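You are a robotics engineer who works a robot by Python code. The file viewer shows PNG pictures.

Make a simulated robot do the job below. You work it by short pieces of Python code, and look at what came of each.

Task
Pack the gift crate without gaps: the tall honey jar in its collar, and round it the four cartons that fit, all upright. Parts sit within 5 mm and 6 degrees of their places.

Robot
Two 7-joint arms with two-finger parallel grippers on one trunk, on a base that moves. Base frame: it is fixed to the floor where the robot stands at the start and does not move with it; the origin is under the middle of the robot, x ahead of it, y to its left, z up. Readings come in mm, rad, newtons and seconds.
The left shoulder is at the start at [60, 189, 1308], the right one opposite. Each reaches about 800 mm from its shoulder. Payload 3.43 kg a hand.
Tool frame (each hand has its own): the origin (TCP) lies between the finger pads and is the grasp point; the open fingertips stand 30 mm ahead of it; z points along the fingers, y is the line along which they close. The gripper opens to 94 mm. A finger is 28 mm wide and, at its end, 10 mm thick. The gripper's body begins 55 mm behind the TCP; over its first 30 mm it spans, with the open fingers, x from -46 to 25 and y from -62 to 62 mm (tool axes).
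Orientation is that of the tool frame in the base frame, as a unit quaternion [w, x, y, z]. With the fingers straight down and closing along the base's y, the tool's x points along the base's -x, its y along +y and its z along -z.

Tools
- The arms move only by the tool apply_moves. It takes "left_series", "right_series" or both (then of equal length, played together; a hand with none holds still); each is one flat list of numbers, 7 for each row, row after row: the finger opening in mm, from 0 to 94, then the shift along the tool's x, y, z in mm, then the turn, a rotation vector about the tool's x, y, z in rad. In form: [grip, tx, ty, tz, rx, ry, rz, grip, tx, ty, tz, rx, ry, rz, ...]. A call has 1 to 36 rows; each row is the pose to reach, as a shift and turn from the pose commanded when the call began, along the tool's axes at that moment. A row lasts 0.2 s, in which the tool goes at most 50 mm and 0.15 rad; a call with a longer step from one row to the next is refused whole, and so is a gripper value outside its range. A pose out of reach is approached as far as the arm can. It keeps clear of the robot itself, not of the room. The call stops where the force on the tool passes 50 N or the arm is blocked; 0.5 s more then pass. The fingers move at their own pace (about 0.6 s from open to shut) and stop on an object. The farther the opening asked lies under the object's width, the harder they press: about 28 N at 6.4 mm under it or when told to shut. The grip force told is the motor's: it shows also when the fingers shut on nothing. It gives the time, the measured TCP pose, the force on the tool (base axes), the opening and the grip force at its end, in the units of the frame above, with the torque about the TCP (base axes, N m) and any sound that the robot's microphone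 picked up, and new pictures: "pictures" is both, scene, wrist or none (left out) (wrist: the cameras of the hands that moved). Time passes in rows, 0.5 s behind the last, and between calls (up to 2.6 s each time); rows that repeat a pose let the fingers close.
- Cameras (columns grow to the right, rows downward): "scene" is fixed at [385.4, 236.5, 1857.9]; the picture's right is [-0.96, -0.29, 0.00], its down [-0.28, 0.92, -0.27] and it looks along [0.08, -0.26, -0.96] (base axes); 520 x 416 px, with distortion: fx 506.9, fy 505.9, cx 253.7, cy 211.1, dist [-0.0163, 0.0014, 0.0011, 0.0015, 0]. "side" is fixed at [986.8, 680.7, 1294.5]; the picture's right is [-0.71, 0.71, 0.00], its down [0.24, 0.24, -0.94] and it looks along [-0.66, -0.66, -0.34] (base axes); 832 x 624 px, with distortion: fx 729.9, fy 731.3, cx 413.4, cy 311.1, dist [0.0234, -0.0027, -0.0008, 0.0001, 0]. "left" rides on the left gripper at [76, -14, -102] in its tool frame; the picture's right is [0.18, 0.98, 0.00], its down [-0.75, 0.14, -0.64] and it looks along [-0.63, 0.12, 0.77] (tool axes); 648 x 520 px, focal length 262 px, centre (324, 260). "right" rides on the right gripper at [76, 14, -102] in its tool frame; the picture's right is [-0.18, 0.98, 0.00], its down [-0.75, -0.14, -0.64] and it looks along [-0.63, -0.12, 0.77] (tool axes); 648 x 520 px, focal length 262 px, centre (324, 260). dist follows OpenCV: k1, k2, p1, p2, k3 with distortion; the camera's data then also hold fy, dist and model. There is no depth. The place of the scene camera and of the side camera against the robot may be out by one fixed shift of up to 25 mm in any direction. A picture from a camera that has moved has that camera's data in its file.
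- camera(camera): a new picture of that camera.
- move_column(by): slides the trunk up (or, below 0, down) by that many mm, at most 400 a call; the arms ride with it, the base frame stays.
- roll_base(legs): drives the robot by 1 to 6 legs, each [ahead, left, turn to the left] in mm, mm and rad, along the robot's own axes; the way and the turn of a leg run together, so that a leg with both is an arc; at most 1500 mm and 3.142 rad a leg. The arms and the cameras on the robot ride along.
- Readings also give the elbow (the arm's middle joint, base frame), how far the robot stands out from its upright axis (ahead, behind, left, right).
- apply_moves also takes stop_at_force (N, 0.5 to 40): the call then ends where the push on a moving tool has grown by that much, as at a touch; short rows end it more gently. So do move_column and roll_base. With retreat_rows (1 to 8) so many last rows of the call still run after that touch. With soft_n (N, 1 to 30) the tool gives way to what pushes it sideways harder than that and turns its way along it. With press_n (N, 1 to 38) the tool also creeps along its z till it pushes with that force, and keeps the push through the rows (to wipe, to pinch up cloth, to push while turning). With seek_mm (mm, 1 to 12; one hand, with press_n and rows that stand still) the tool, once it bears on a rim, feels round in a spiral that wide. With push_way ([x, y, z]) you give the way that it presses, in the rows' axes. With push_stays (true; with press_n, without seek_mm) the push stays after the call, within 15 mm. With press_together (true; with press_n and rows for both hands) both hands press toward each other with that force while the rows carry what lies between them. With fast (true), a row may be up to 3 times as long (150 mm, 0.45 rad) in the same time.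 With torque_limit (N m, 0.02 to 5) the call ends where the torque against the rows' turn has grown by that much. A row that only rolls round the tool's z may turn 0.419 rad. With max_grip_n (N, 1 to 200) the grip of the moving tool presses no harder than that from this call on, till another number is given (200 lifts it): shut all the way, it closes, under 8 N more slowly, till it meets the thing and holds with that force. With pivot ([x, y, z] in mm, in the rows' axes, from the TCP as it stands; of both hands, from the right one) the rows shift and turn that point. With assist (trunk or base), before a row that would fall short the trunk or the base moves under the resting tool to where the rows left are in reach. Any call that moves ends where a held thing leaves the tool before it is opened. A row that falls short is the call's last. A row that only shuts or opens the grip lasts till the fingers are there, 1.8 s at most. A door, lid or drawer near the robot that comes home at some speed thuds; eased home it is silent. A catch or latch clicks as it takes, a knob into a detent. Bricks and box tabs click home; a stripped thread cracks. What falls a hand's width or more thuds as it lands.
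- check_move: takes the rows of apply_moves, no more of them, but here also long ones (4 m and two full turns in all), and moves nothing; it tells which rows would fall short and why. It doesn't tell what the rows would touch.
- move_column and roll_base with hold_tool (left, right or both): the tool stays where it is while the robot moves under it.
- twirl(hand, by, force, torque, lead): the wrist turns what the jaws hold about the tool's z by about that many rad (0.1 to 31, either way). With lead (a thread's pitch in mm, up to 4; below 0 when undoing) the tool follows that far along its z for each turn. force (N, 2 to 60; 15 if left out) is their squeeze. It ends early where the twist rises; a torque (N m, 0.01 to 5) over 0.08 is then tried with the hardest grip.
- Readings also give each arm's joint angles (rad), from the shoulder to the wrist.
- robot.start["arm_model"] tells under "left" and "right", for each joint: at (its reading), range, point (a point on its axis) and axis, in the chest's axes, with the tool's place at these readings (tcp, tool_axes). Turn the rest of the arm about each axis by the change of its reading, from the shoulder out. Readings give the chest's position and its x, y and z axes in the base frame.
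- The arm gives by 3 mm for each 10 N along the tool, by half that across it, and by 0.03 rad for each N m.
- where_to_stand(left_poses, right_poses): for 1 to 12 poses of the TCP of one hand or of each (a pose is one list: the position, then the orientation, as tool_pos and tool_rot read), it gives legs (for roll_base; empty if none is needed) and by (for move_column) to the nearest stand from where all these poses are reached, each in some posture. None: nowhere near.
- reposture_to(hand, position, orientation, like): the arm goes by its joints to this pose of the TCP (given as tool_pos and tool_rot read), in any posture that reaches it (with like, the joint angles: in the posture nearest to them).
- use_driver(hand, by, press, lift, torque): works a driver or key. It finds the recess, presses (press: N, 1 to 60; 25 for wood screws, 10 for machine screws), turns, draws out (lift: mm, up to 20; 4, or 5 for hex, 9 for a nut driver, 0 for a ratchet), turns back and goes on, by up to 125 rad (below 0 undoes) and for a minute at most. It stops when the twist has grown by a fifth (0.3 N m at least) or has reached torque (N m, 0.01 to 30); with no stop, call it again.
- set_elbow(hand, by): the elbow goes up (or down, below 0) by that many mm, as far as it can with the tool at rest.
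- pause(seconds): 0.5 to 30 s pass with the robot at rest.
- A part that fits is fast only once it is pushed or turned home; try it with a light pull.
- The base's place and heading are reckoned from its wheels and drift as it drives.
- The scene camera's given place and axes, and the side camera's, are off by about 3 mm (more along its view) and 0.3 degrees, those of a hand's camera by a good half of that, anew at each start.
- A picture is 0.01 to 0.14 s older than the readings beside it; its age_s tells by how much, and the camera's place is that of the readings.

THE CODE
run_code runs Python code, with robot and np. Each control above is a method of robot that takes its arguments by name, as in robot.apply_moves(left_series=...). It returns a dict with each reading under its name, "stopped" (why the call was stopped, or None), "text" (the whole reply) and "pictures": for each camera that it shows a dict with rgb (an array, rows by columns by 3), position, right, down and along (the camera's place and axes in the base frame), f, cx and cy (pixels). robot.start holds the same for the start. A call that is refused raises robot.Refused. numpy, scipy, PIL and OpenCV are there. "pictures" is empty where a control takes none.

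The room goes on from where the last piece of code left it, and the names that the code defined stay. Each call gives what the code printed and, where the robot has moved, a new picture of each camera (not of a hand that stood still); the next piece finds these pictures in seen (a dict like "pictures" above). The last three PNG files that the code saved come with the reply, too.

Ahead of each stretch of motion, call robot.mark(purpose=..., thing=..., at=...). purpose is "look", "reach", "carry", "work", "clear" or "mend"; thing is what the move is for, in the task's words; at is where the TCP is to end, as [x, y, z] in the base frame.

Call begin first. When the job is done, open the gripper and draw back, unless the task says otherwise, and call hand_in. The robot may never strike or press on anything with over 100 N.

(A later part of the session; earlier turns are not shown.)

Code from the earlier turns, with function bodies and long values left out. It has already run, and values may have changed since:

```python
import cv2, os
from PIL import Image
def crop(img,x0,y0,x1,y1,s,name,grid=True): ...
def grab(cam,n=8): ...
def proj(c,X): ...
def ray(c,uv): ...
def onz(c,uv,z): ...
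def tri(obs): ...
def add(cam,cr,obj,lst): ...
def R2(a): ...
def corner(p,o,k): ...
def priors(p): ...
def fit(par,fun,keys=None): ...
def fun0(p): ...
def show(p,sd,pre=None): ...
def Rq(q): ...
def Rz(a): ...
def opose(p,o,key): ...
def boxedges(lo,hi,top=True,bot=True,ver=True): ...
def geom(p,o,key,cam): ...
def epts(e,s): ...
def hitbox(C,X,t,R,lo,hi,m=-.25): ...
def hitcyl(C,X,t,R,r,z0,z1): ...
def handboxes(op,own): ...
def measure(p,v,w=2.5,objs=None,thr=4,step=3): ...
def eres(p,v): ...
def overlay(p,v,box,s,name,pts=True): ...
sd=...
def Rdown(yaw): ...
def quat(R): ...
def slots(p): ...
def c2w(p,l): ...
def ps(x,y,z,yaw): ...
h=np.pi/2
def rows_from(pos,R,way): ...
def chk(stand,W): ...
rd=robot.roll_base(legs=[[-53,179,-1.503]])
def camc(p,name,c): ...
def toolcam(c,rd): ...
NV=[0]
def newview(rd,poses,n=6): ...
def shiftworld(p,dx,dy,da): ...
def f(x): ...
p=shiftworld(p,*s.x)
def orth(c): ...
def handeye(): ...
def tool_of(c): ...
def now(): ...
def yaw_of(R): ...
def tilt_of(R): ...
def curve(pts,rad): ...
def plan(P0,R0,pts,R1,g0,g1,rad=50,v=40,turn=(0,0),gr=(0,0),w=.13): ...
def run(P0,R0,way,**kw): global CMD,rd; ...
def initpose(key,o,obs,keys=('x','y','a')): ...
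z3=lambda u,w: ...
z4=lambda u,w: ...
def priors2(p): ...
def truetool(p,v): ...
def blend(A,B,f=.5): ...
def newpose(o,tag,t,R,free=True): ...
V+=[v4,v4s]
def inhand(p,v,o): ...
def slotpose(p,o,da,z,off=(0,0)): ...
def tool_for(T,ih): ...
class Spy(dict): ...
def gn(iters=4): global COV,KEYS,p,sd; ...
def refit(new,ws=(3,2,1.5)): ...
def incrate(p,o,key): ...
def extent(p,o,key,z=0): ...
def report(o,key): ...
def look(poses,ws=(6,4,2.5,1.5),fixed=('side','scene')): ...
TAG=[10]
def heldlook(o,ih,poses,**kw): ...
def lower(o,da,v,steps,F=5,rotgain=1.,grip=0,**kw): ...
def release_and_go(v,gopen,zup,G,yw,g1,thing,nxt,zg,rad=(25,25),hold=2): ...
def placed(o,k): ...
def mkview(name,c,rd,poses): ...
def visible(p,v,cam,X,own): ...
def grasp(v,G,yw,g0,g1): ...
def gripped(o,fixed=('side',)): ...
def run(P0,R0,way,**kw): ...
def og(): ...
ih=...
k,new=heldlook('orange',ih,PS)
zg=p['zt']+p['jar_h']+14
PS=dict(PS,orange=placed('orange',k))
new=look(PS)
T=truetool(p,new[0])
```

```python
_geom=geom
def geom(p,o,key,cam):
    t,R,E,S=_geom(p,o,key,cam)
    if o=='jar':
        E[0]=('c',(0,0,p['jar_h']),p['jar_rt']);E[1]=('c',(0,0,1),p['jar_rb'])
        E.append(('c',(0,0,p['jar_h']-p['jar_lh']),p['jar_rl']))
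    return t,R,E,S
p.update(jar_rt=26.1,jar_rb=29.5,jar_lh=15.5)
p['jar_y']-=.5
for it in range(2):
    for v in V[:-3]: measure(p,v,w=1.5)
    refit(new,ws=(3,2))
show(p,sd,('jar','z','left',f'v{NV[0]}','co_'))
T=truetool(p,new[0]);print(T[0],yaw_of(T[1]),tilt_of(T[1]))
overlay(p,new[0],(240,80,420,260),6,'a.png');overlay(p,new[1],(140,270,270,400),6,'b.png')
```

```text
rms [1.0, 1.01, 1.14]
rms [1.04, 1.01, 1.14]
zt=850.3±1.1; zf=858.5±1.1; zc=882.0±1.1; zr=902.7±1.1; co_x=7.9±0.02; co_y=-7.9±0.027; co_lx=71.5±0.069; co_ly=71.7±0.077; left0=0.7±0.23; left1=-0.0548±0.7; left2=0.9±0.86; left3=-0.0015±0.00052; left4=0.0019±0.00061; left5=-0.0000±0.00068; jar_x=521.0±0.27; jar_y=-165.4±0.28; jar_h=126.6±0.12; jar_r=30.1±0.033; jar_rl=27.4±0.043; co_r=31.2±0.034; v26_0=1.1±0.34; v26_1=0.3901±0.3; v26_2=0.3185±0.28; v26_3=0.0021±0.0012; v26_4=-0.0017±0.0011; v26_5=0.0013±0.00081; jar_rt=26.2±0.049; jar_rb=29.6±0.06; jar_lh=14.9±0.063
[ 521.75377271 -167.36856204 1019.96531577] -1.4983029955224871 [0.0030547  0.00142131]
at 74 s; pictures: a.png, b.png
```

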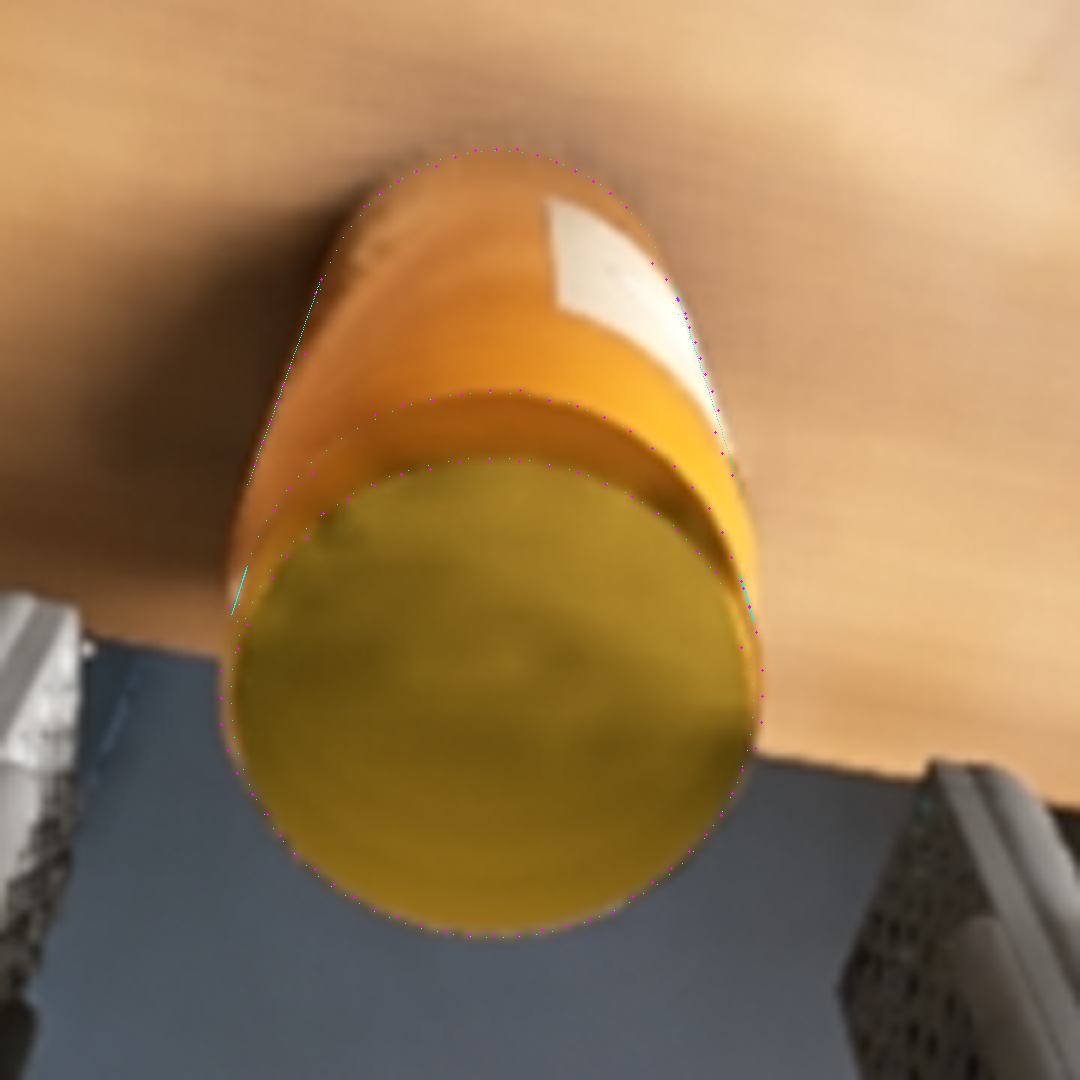

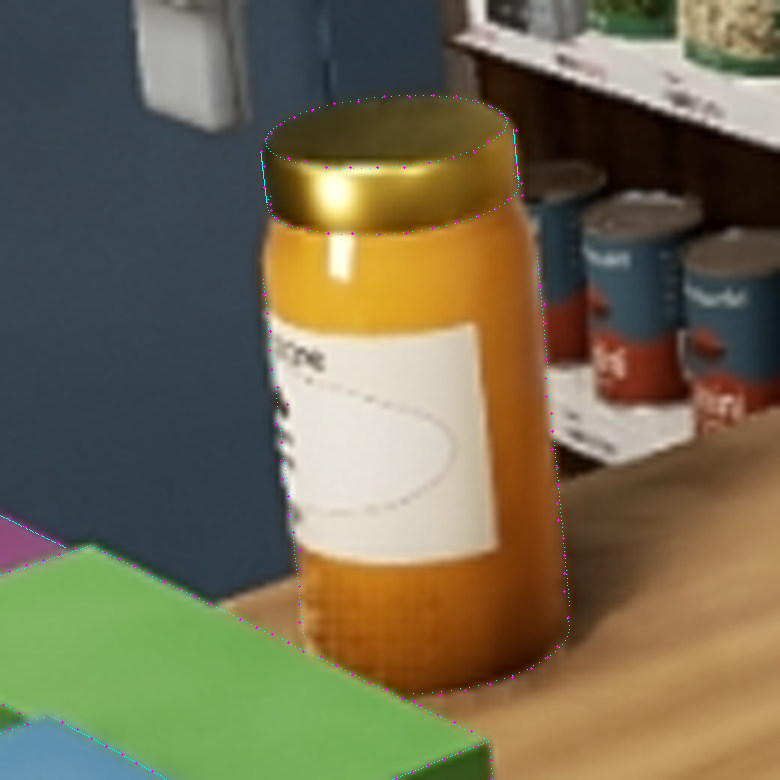

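```python
grasp(new[0],np.array([p['jar_x'],p['jar_y'],p['zt']+p['jar_h']+12.5]),p['cr_a']-h,76,68)
new,ih=gripped('jar')
overlay(p,new[0],(220,80,440,280),5,'a.png');overlay(p,new[1],(140,250,270,400),6,'b.png')
```

```text
3 rows; stopped None pos [520.6, -166.1, 987.7] err [-0.06 -0.86 -0.92] [-0.0019  0.0003  0.0026] F [0.4, 0.3, 0.2] M [-0.07, 0.09, -0.02] open 54.4 27.5 chest [77.3, 153.4, 1311.6] []
rms [0.96, 0.74]
in hand [7.9000e-01 5.0000e-02 1.3781e+02] [[-0.0724, 0.9974, -0.003], [0.9974, 0.0724, -0.0042], [-0.0039, -0.0033, -1.0]]
at 75 s; pictures: scene, left, side, a.png, b.png
```

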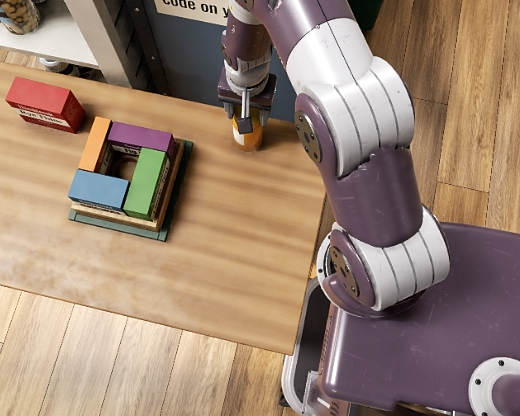

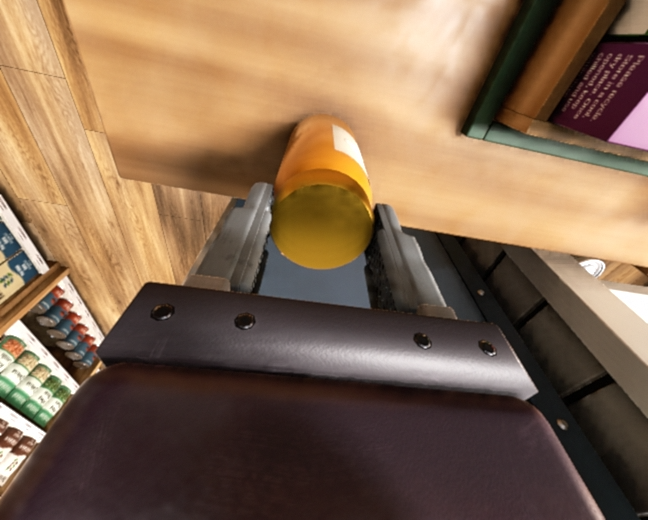

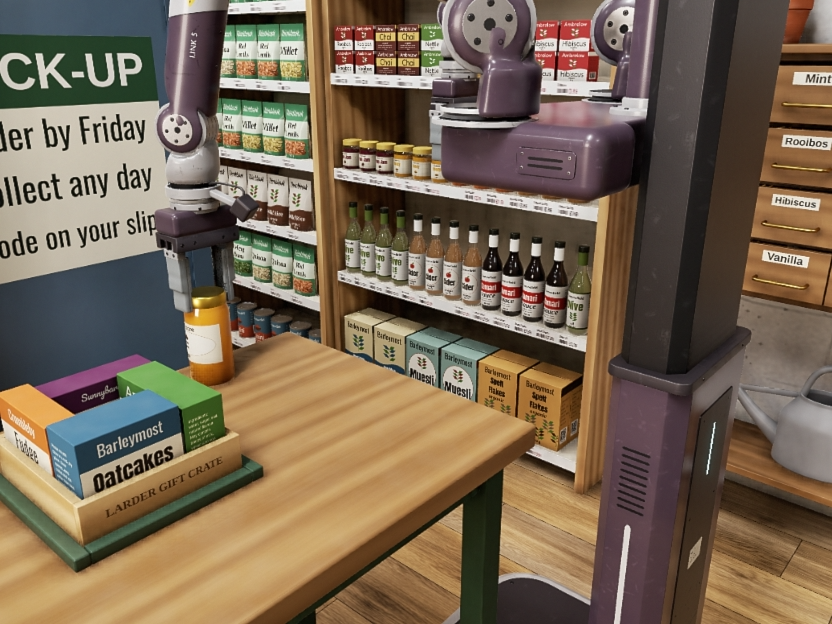

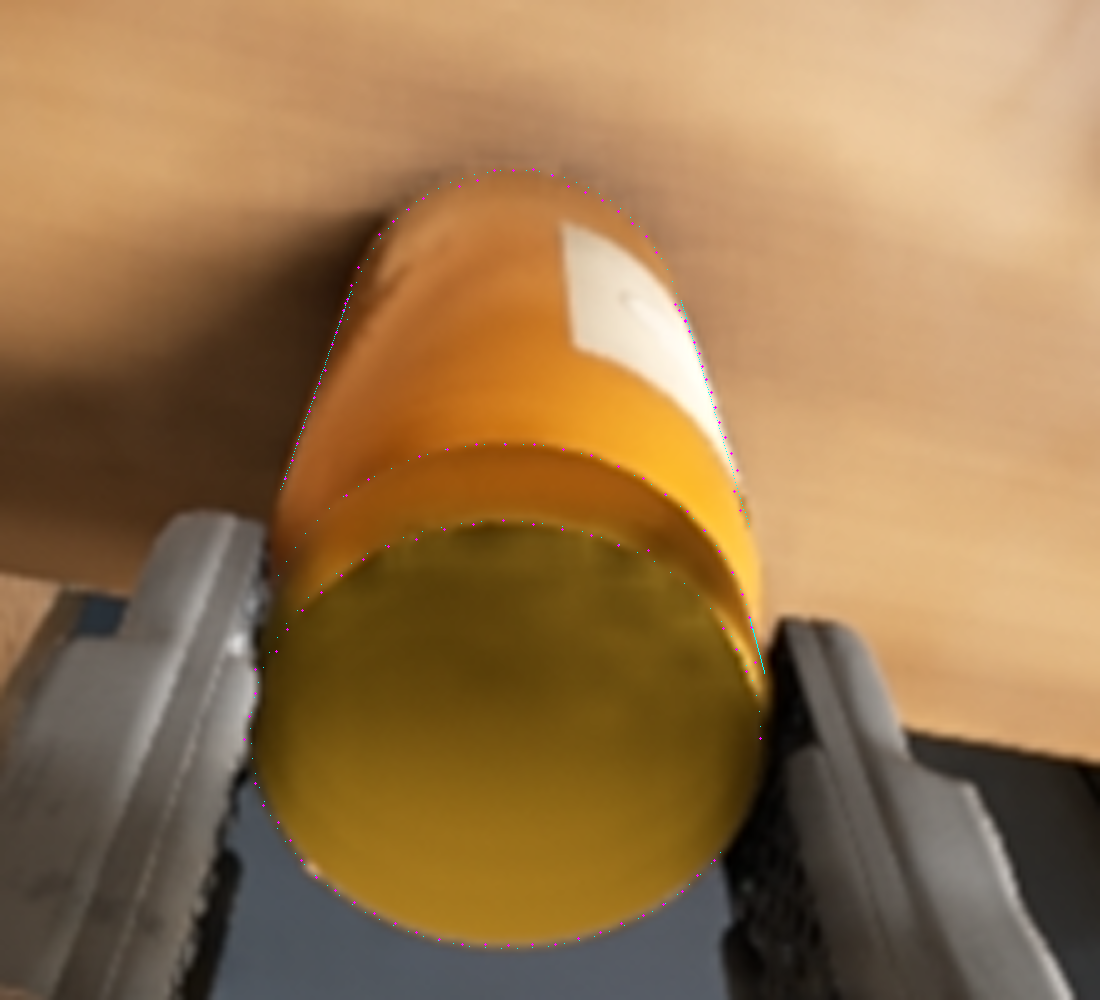

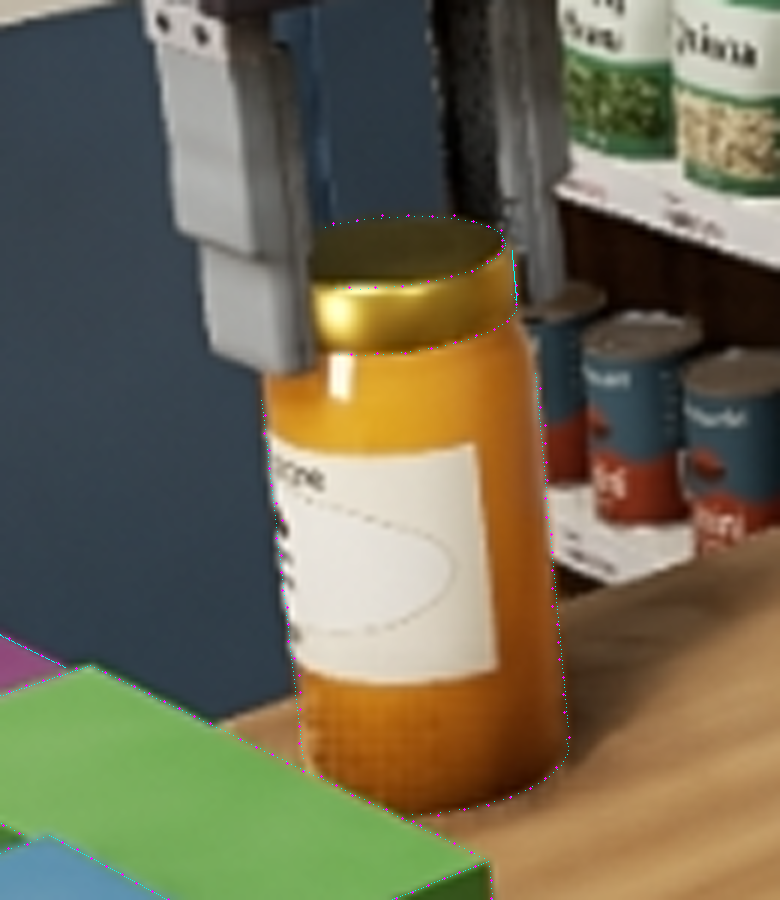

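```python
P0,R0=blend(CMD,truetool(p,new[0]),.6)
G,RG=tool_for((slotpose(p,'jar',0,p['zf']+p['blue_h']+7)[0],np.eye(3)),ih);print(G,yaw_of(RG))
way=plan(P0,R0,[[P0[0],P0[1],G[2]+11],[G[0]-6,G[1]-4,G[2]+11],G],RG,0,0,rad=[75,20],v=22,turn=(60,15))
c=robot.check_move(left_series=rows_from(P0,R0,way))['text'];print(c);assert c.startswith('every row')
robot.mark(purpose='carry',thing='honey jar',at=[float(G[0]),float(G[1]),996.])
if run(P0,R0,way):
    k,new=heldlook('jar',ih,PS,ws=(4,3,2,1.5));print(inhand(p,new[0],'jar'))
    overlay(p,new[0],(150,0,500,300),4,'a.png');overlay(p,new[1],(0,220,260,520),4,'b.png')
```

```text
[ 732.54307098  -10.23895904 1102.36698131] -1.498364778446476
every row is in reach
20 rows; stopped None pos [732.1, -9.6, 1102.6] err [-0.66  1.59  1.33] [ 0.0024 -0.0032  0.0022] F [-0.3, 0.1, -5.5] M [-0.03, -0.01, 0.02] open 54.4 28.3 chest [79.6, 153.8, 1311.6] []
rms [0.89, 0.68, 0.75]
jar@34 off [ -0.22   1.97 105.88] yaw -0.0726 lean [-0.0022 -0.0047] 
(array([  0.79302883,  -0.2179684 , 138.00296493]), array([[-7.66059212e-02,  9.97057541e-01, -2.79139791e-03],
       [ 9.97061445e-01,  7.66058768e-02, -1.22990993e-04],
       [ 9.12083866e-05, -2.79261707e-03, -9.99996096e-01]]))
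at 80 s; pictures: scene, left, side, a.png, b.png
```

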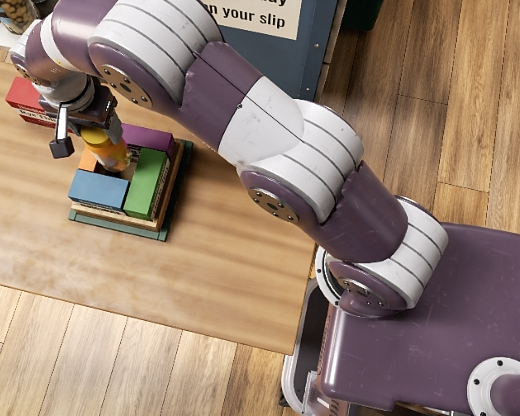

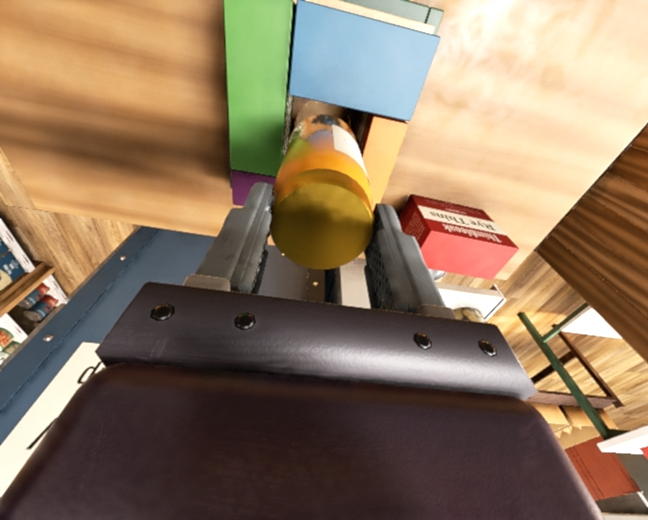

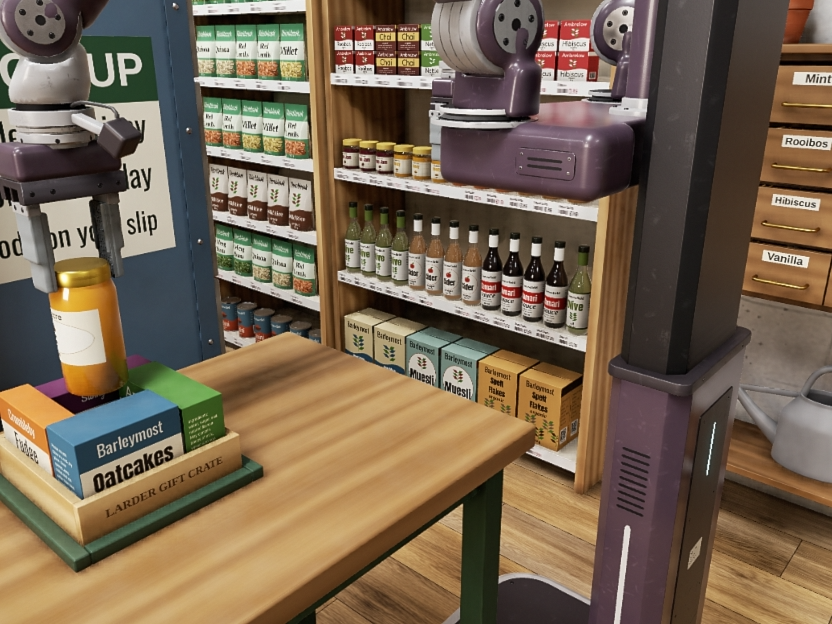

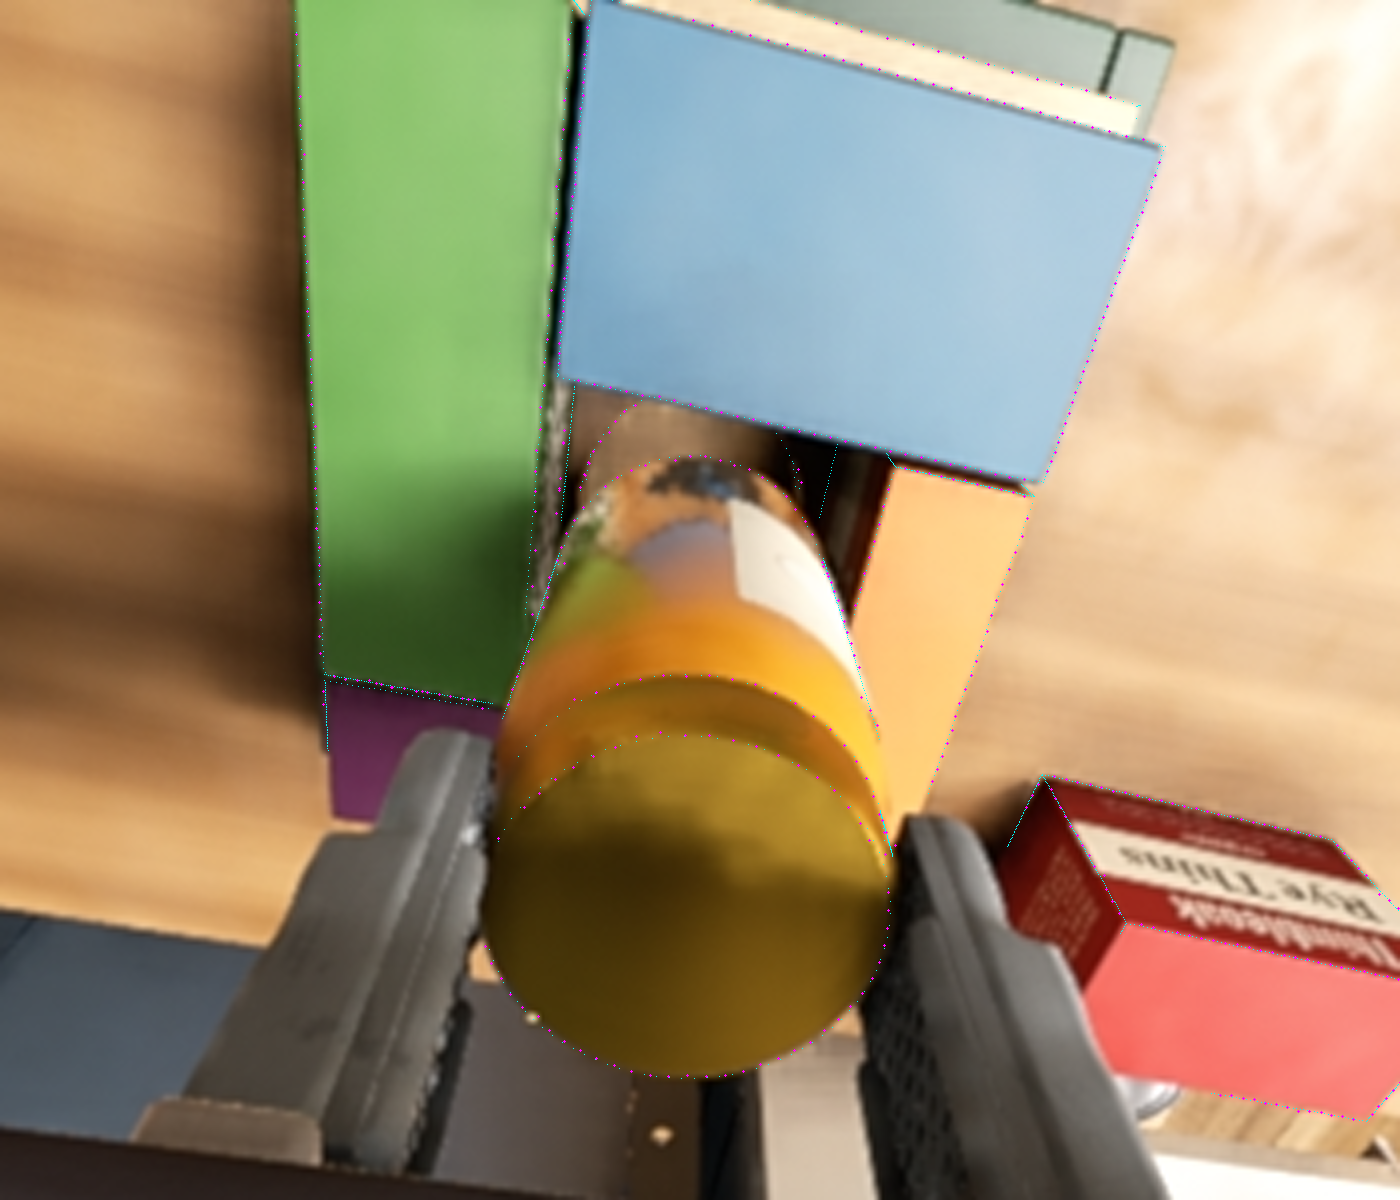

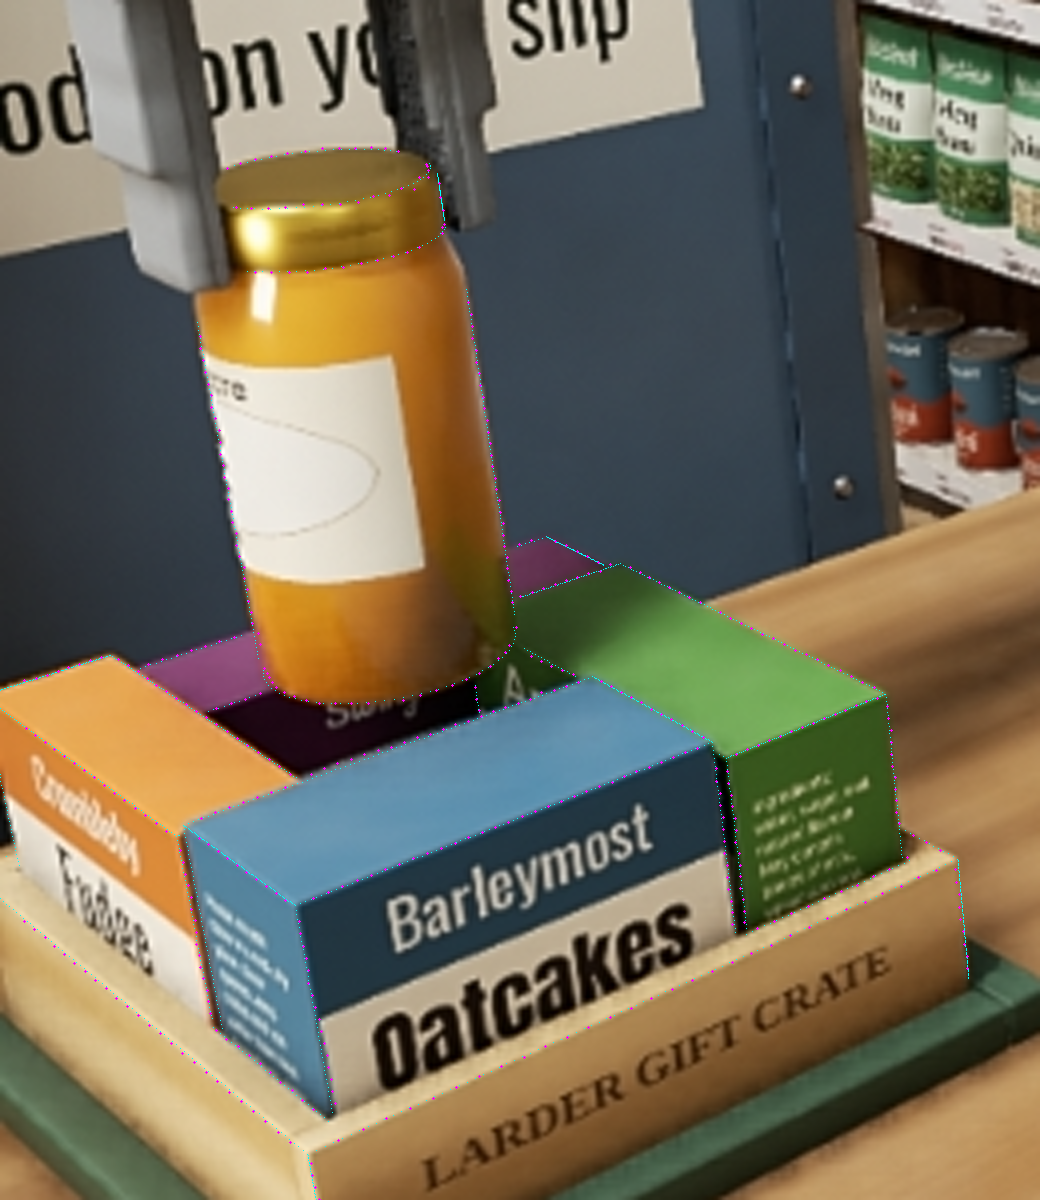

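```python
vj=new[0]
def jarlook():
    Pn,Rn=now();ih=inhand(p,vj,'jar');TAG[0]+=1;k=newpose('jar',TAG[0],Pn+Rn@ih[0],Rn@ih[1]);del p[k+'_a']
    new=look(dict(PS,jar=k),ws=(5,3,2,1.5));report('jar',k)
    print('in hand now',inhand(p,new[0],'jar')[0].round(2),'before',inhand(p,vj,'jar')[0].round(2));return k,new
ih=lower('jar',0,new[0],[(-.1,1.2,101),(0,.6,93),(0,.2,83),(0,0,73),(0,0,63),(0,0,53),(0,0,44),(0,0,36),(0,0,31)],rotgain=.6)
k,new=jarlook()
overlay(p,new[0],(150,0,500,300),4,'a.png')
```

```text
shift [  0.51  -1.55 -74.88] [-0.0029  0.0011  0.    ]
9 rows; stopped None pos [731.4, -10.8, 1027.7] err [-1.67  0.64  0.15] [-0.0074  0.0011 -0.0007] F [-0.4, 0.5, -5.1] M [0.03, -0.03, 0.02] open 54.4 27.8 chest [79.6, 153.7, 1311.6] []
rms [0.61, 0.63, 0.75]
jar@35 off [-0.39 -0.22 30.09] yaw -0.0727 lean [-0.0016  0.0009] 
in hand now [ 1.2200e+00 -3.0000e-02  1.3826e+02] before [  0.86  -0.18 137.94]
at 83 s; pictures: scene, left, side, a.png
```

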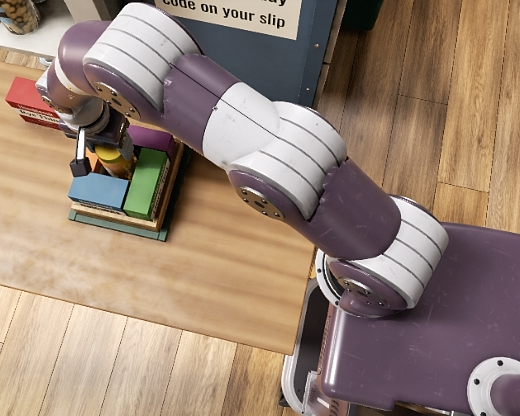

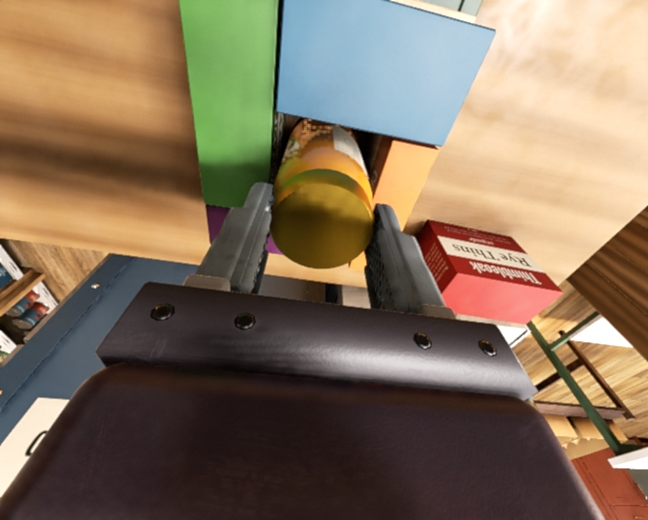

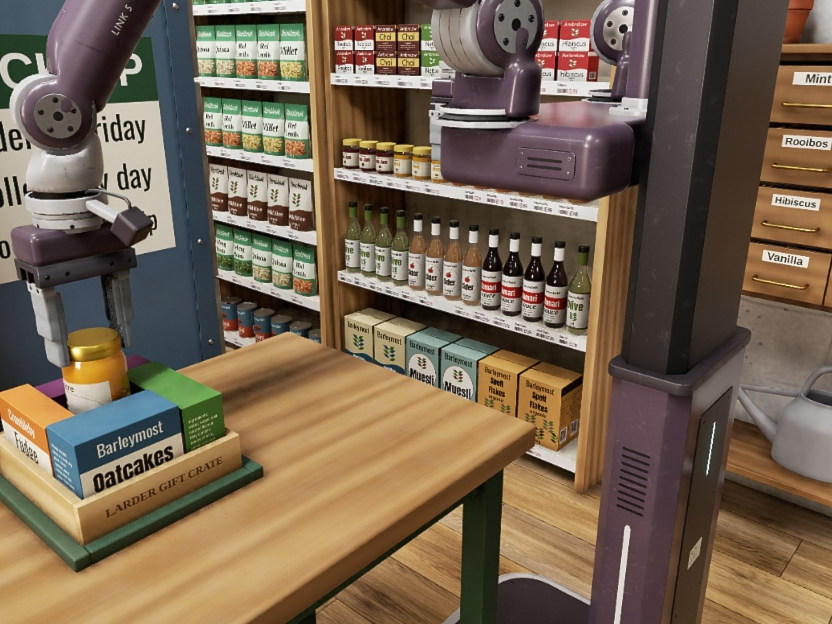

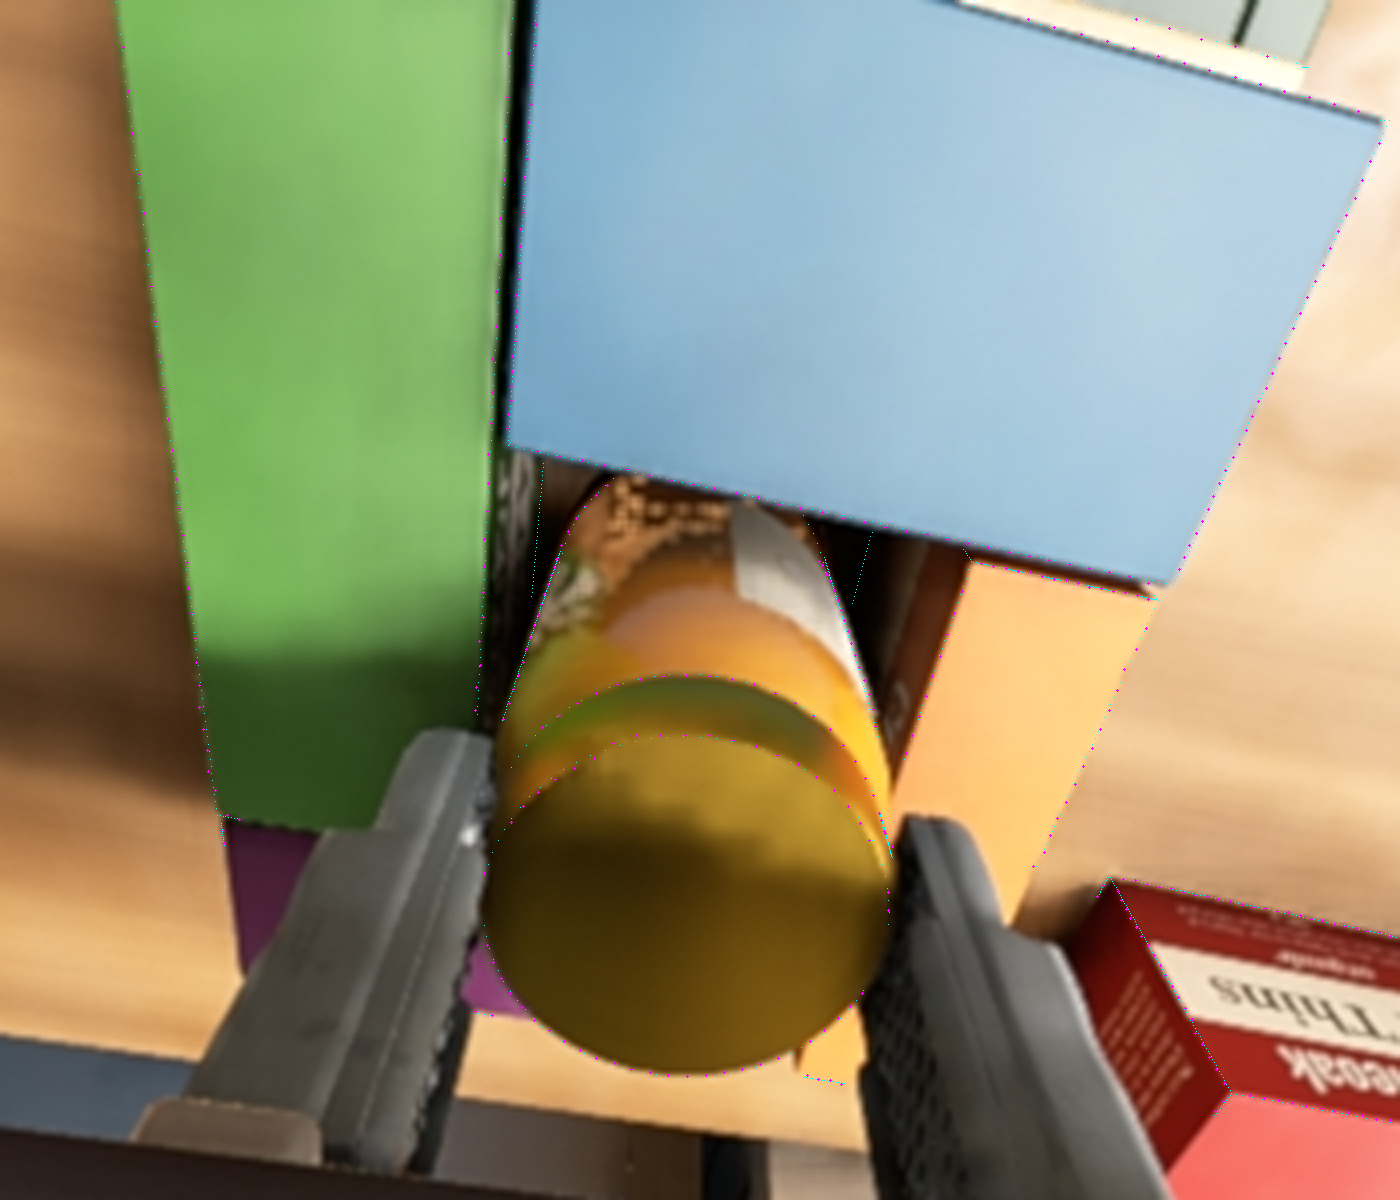

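```python
ih=lower('jar',0,new[0],[(-.1,.1,z) for z in(27,24,21,17,12,8,4,1.5,0,-1.2)],rotgain=0.,F=6)
k,new=jarlook()
```

```text
shift [  0.27   0.34 -31.29] [-0. -0.  0.]
10 rows; stopped None pos [731.2, -9.3, 996.7] err [-1.19 -0.19  0.7 ] [-0.0002 -0.0001  0.0004] F [-0.6, -0.7, -2.8] M [0.03, 0.02, 0.0] open 54.4 28.7 chest [79.5, 153.8, 1311.6] []
rms [0.61, 0.65, 0.77]
jar@36 off [-0.24 -0.05  0.26] yaw -0.0729 lean [-0.0003 -0.0007] 
in hand now [ 1.5100e+00 -6.0000e-02  1.3818e+02] before [ 8.9000e-01 -1.3000e-01  1.3791e+02]
at 86 s; pictures: scene, left, side
```

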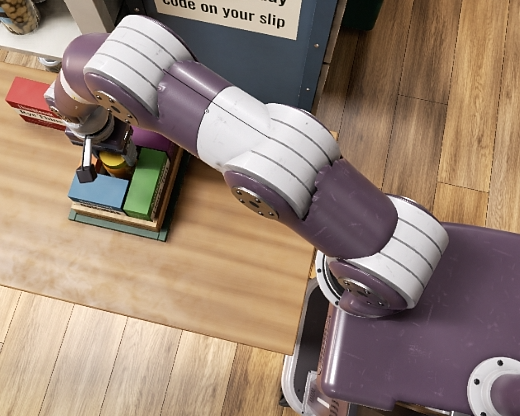

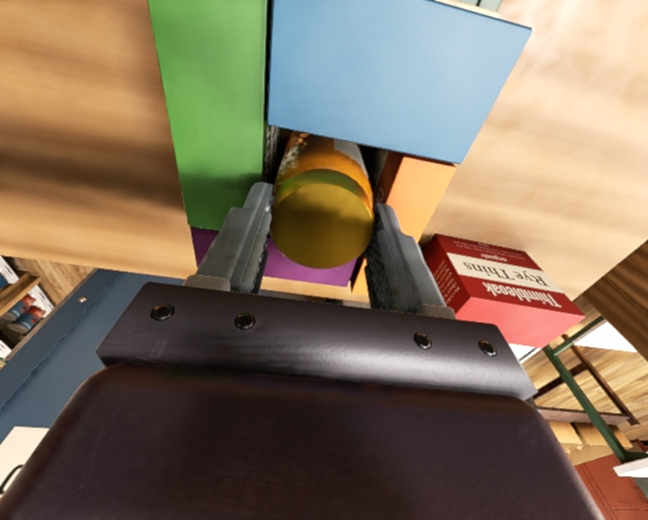

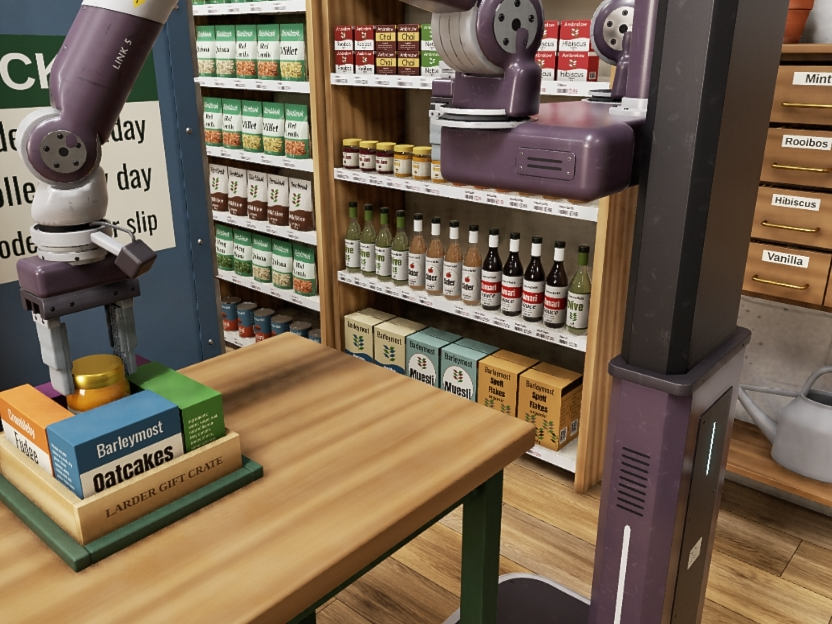

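```python
P0,R0=blend(CMD,truetool(p,new[0]),.6);G=np.array([560,-115,1130.])
way=plan(P0,R0,[[P0[0],P0[1],1100],G],R0,76,94,rad=55,v=30,gr=(30,100))
c=robot.check_move(left_series=rows_from(P0,R0,way))['text'];print(c);assert c.startswith('every row')
robot.mark(purpose='clear',thing='honey jar',at=G.tolist())
run(P0,R0,[(76,P0,R0)]);run(P0,R0,way)
PF=dict(PS,jar=k)
for o in('purple','green','blue','orange','jar'):
    TAG[0]+=1;PF[o]=newpose(o,TAG[0],*opose(p,o,PF[o]))
del p[PF['jar']+'_a']
new=look(PF,ws=(4,2.5,1.5))
for o in('purple','green','blue','orange','jar'):report(o,PF[o])
overlay(p,new[2],(0,60,210,250),6,'a.png',pts=False);overlay(p,new[1],(0,330,280,580),4,'b.png',pts=False)
```

```text
every row is in reach
1 rows; stopped None pos [731.0, -9.4, 996.7] err [-1.34 -0.05 -0.1 ] [ 0.001  -0.0007  0.0002] F [0.3, -0.3, 0.2] M [-0.01, -0.02, 0.0] open 76.4 0.1 chest [77.7, 154.4, 1311.5] []
13 rows; stopped None pos [560.7, -116.1, 1130.7] err [ 0.25 -0.92  1.09] [-0.0015 -0.0026  0.0002] F [-0.3, 0.6, -0.5] M [-0.01, 0.0, 0.01] open 93.6 0.0 chest [77.7, 152.4, 1310.8] []
rms [0.65, 0.76, 0.72]
purple@37 off [ 0.04 -0.15  0.19] yaw 0.0058 lean [-0.0009  0.0021] ('gaps -x +x -y +y', array([1.33, 1.24, 1.05, 1.36]))
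green@38 off [-0.17 -0.21  0.07] yaw 0.0073 lean [0.0014 0.0019] ('gaps -x +x -y +y', array([1.03, 1.36, 0.96, 1.37]))
blue@39 off [-0.1   0.86  0.  ] yaw 0.0038 lean [0.0034 0.0023] ('gaps -x +x -y +y', array([1.13, 1.33, 2.08, 0.37]))
orange@40 off [ 0.62  0.04 -0.24] yaw 0.0 lean [0.0024 0.0044] ('gaps -x +x -y +y', array([1.96, 0.71, 1.38, 1.3 ]))
jar@41 off [ 0.42 -1.44 -0.01] yaw -0.0729 lean [-0.0083  0.005 ]
at 89 s; pictures: scene, left, side, a.png, b.png
```

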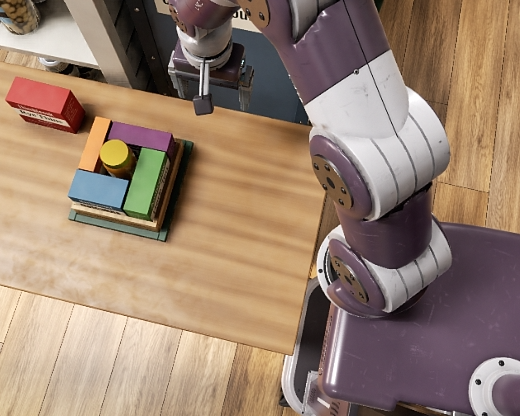

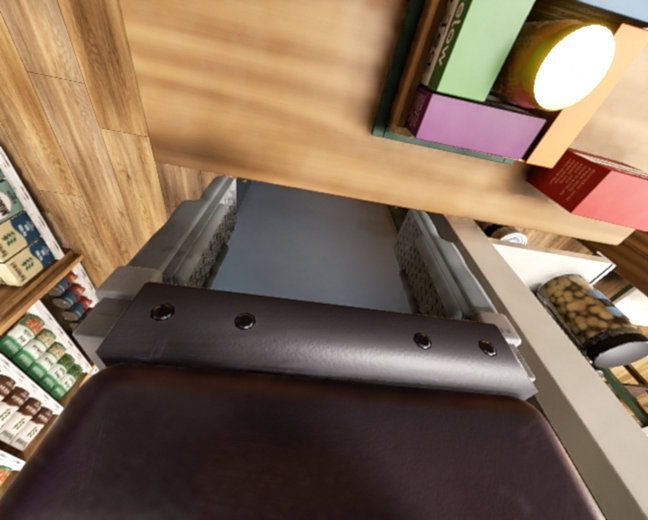

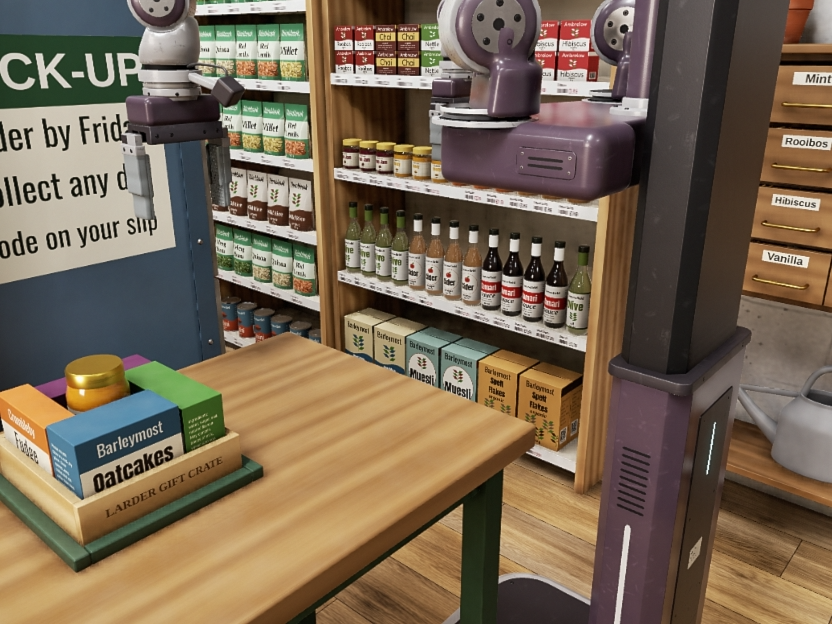

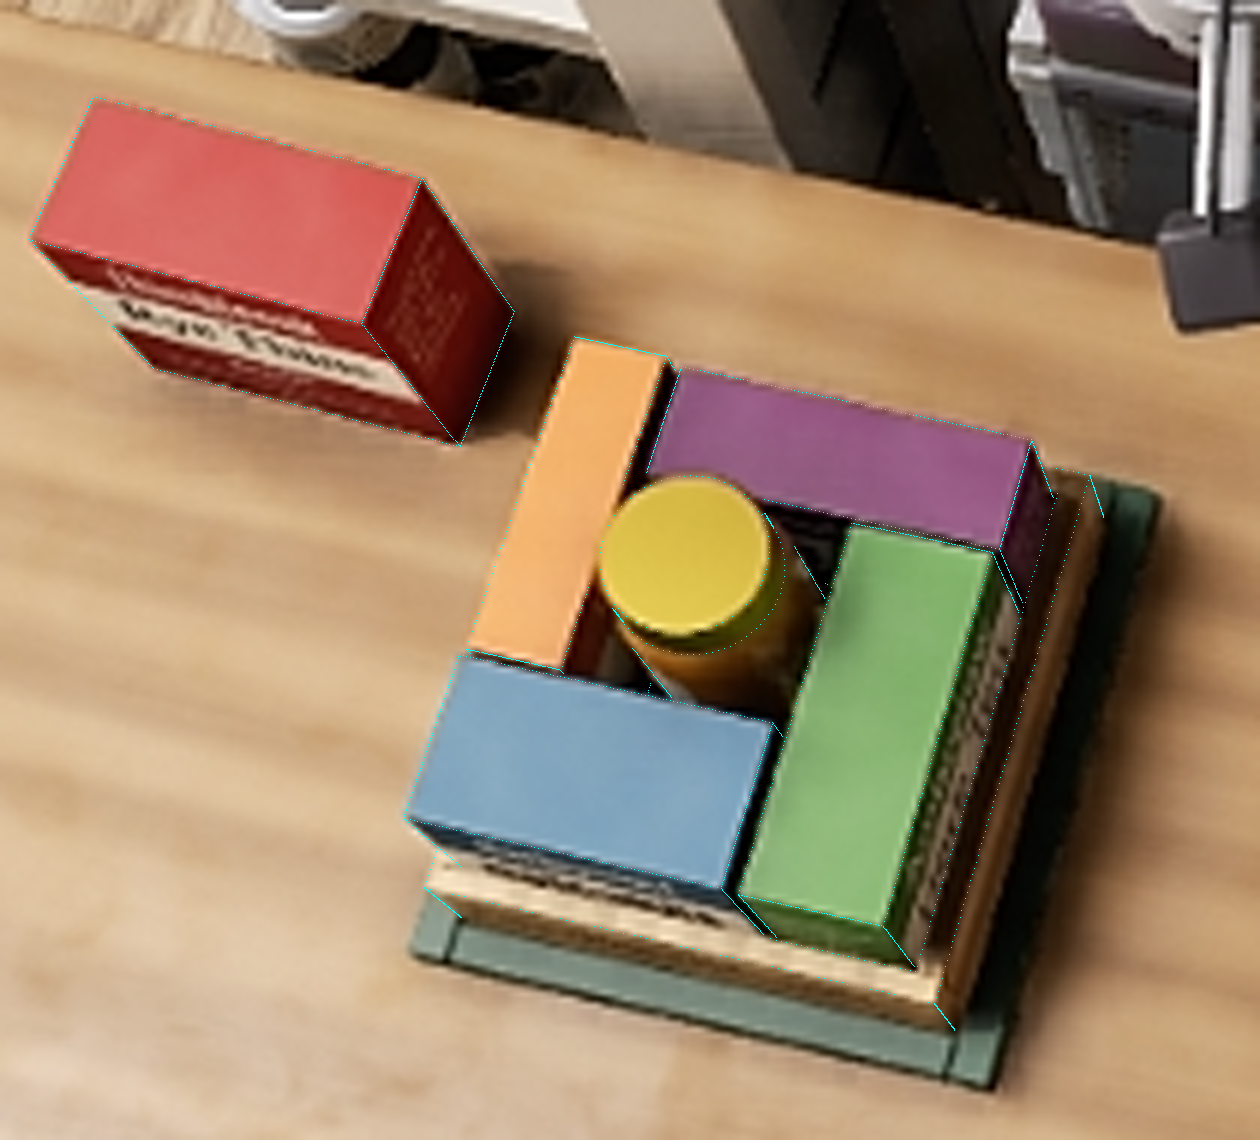

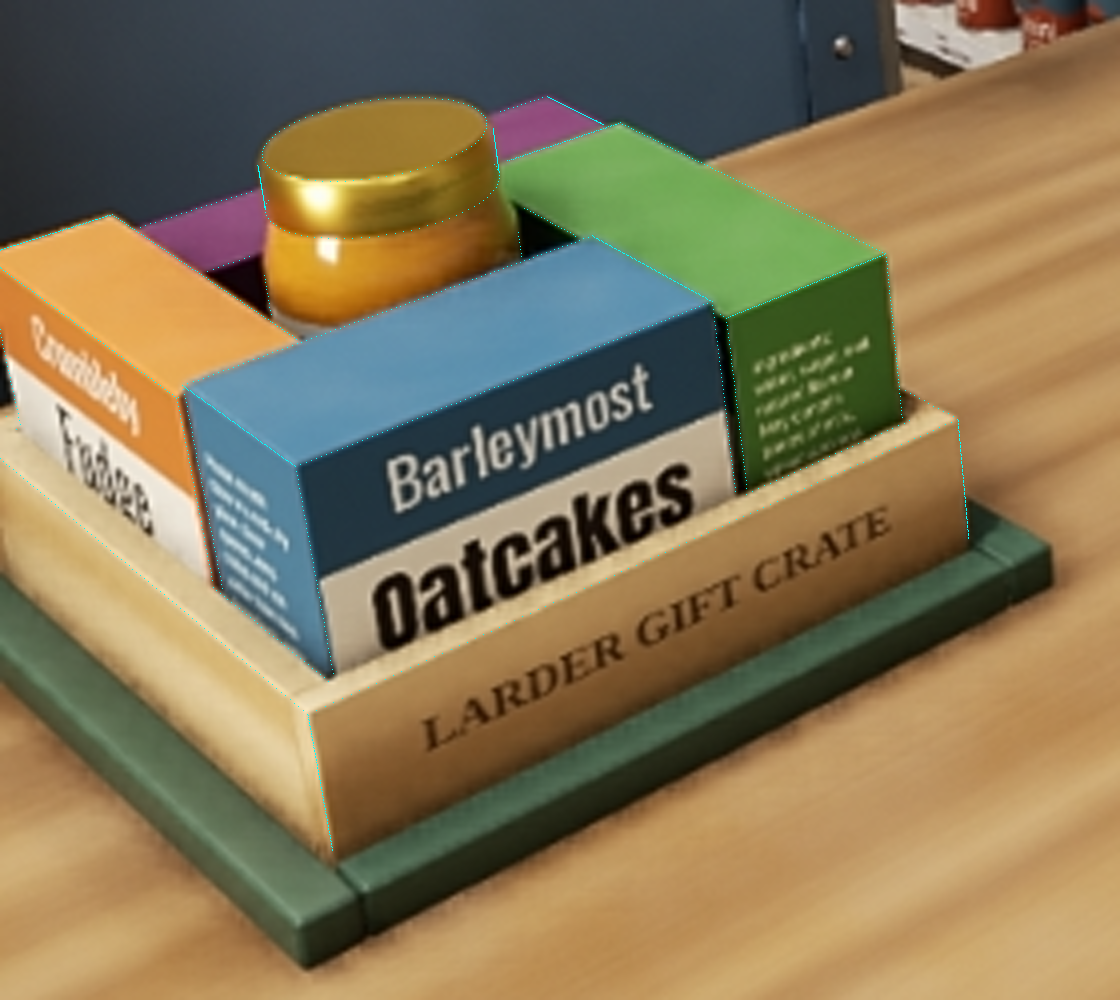

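Request:
hand_in()

```text
Handed in.
```

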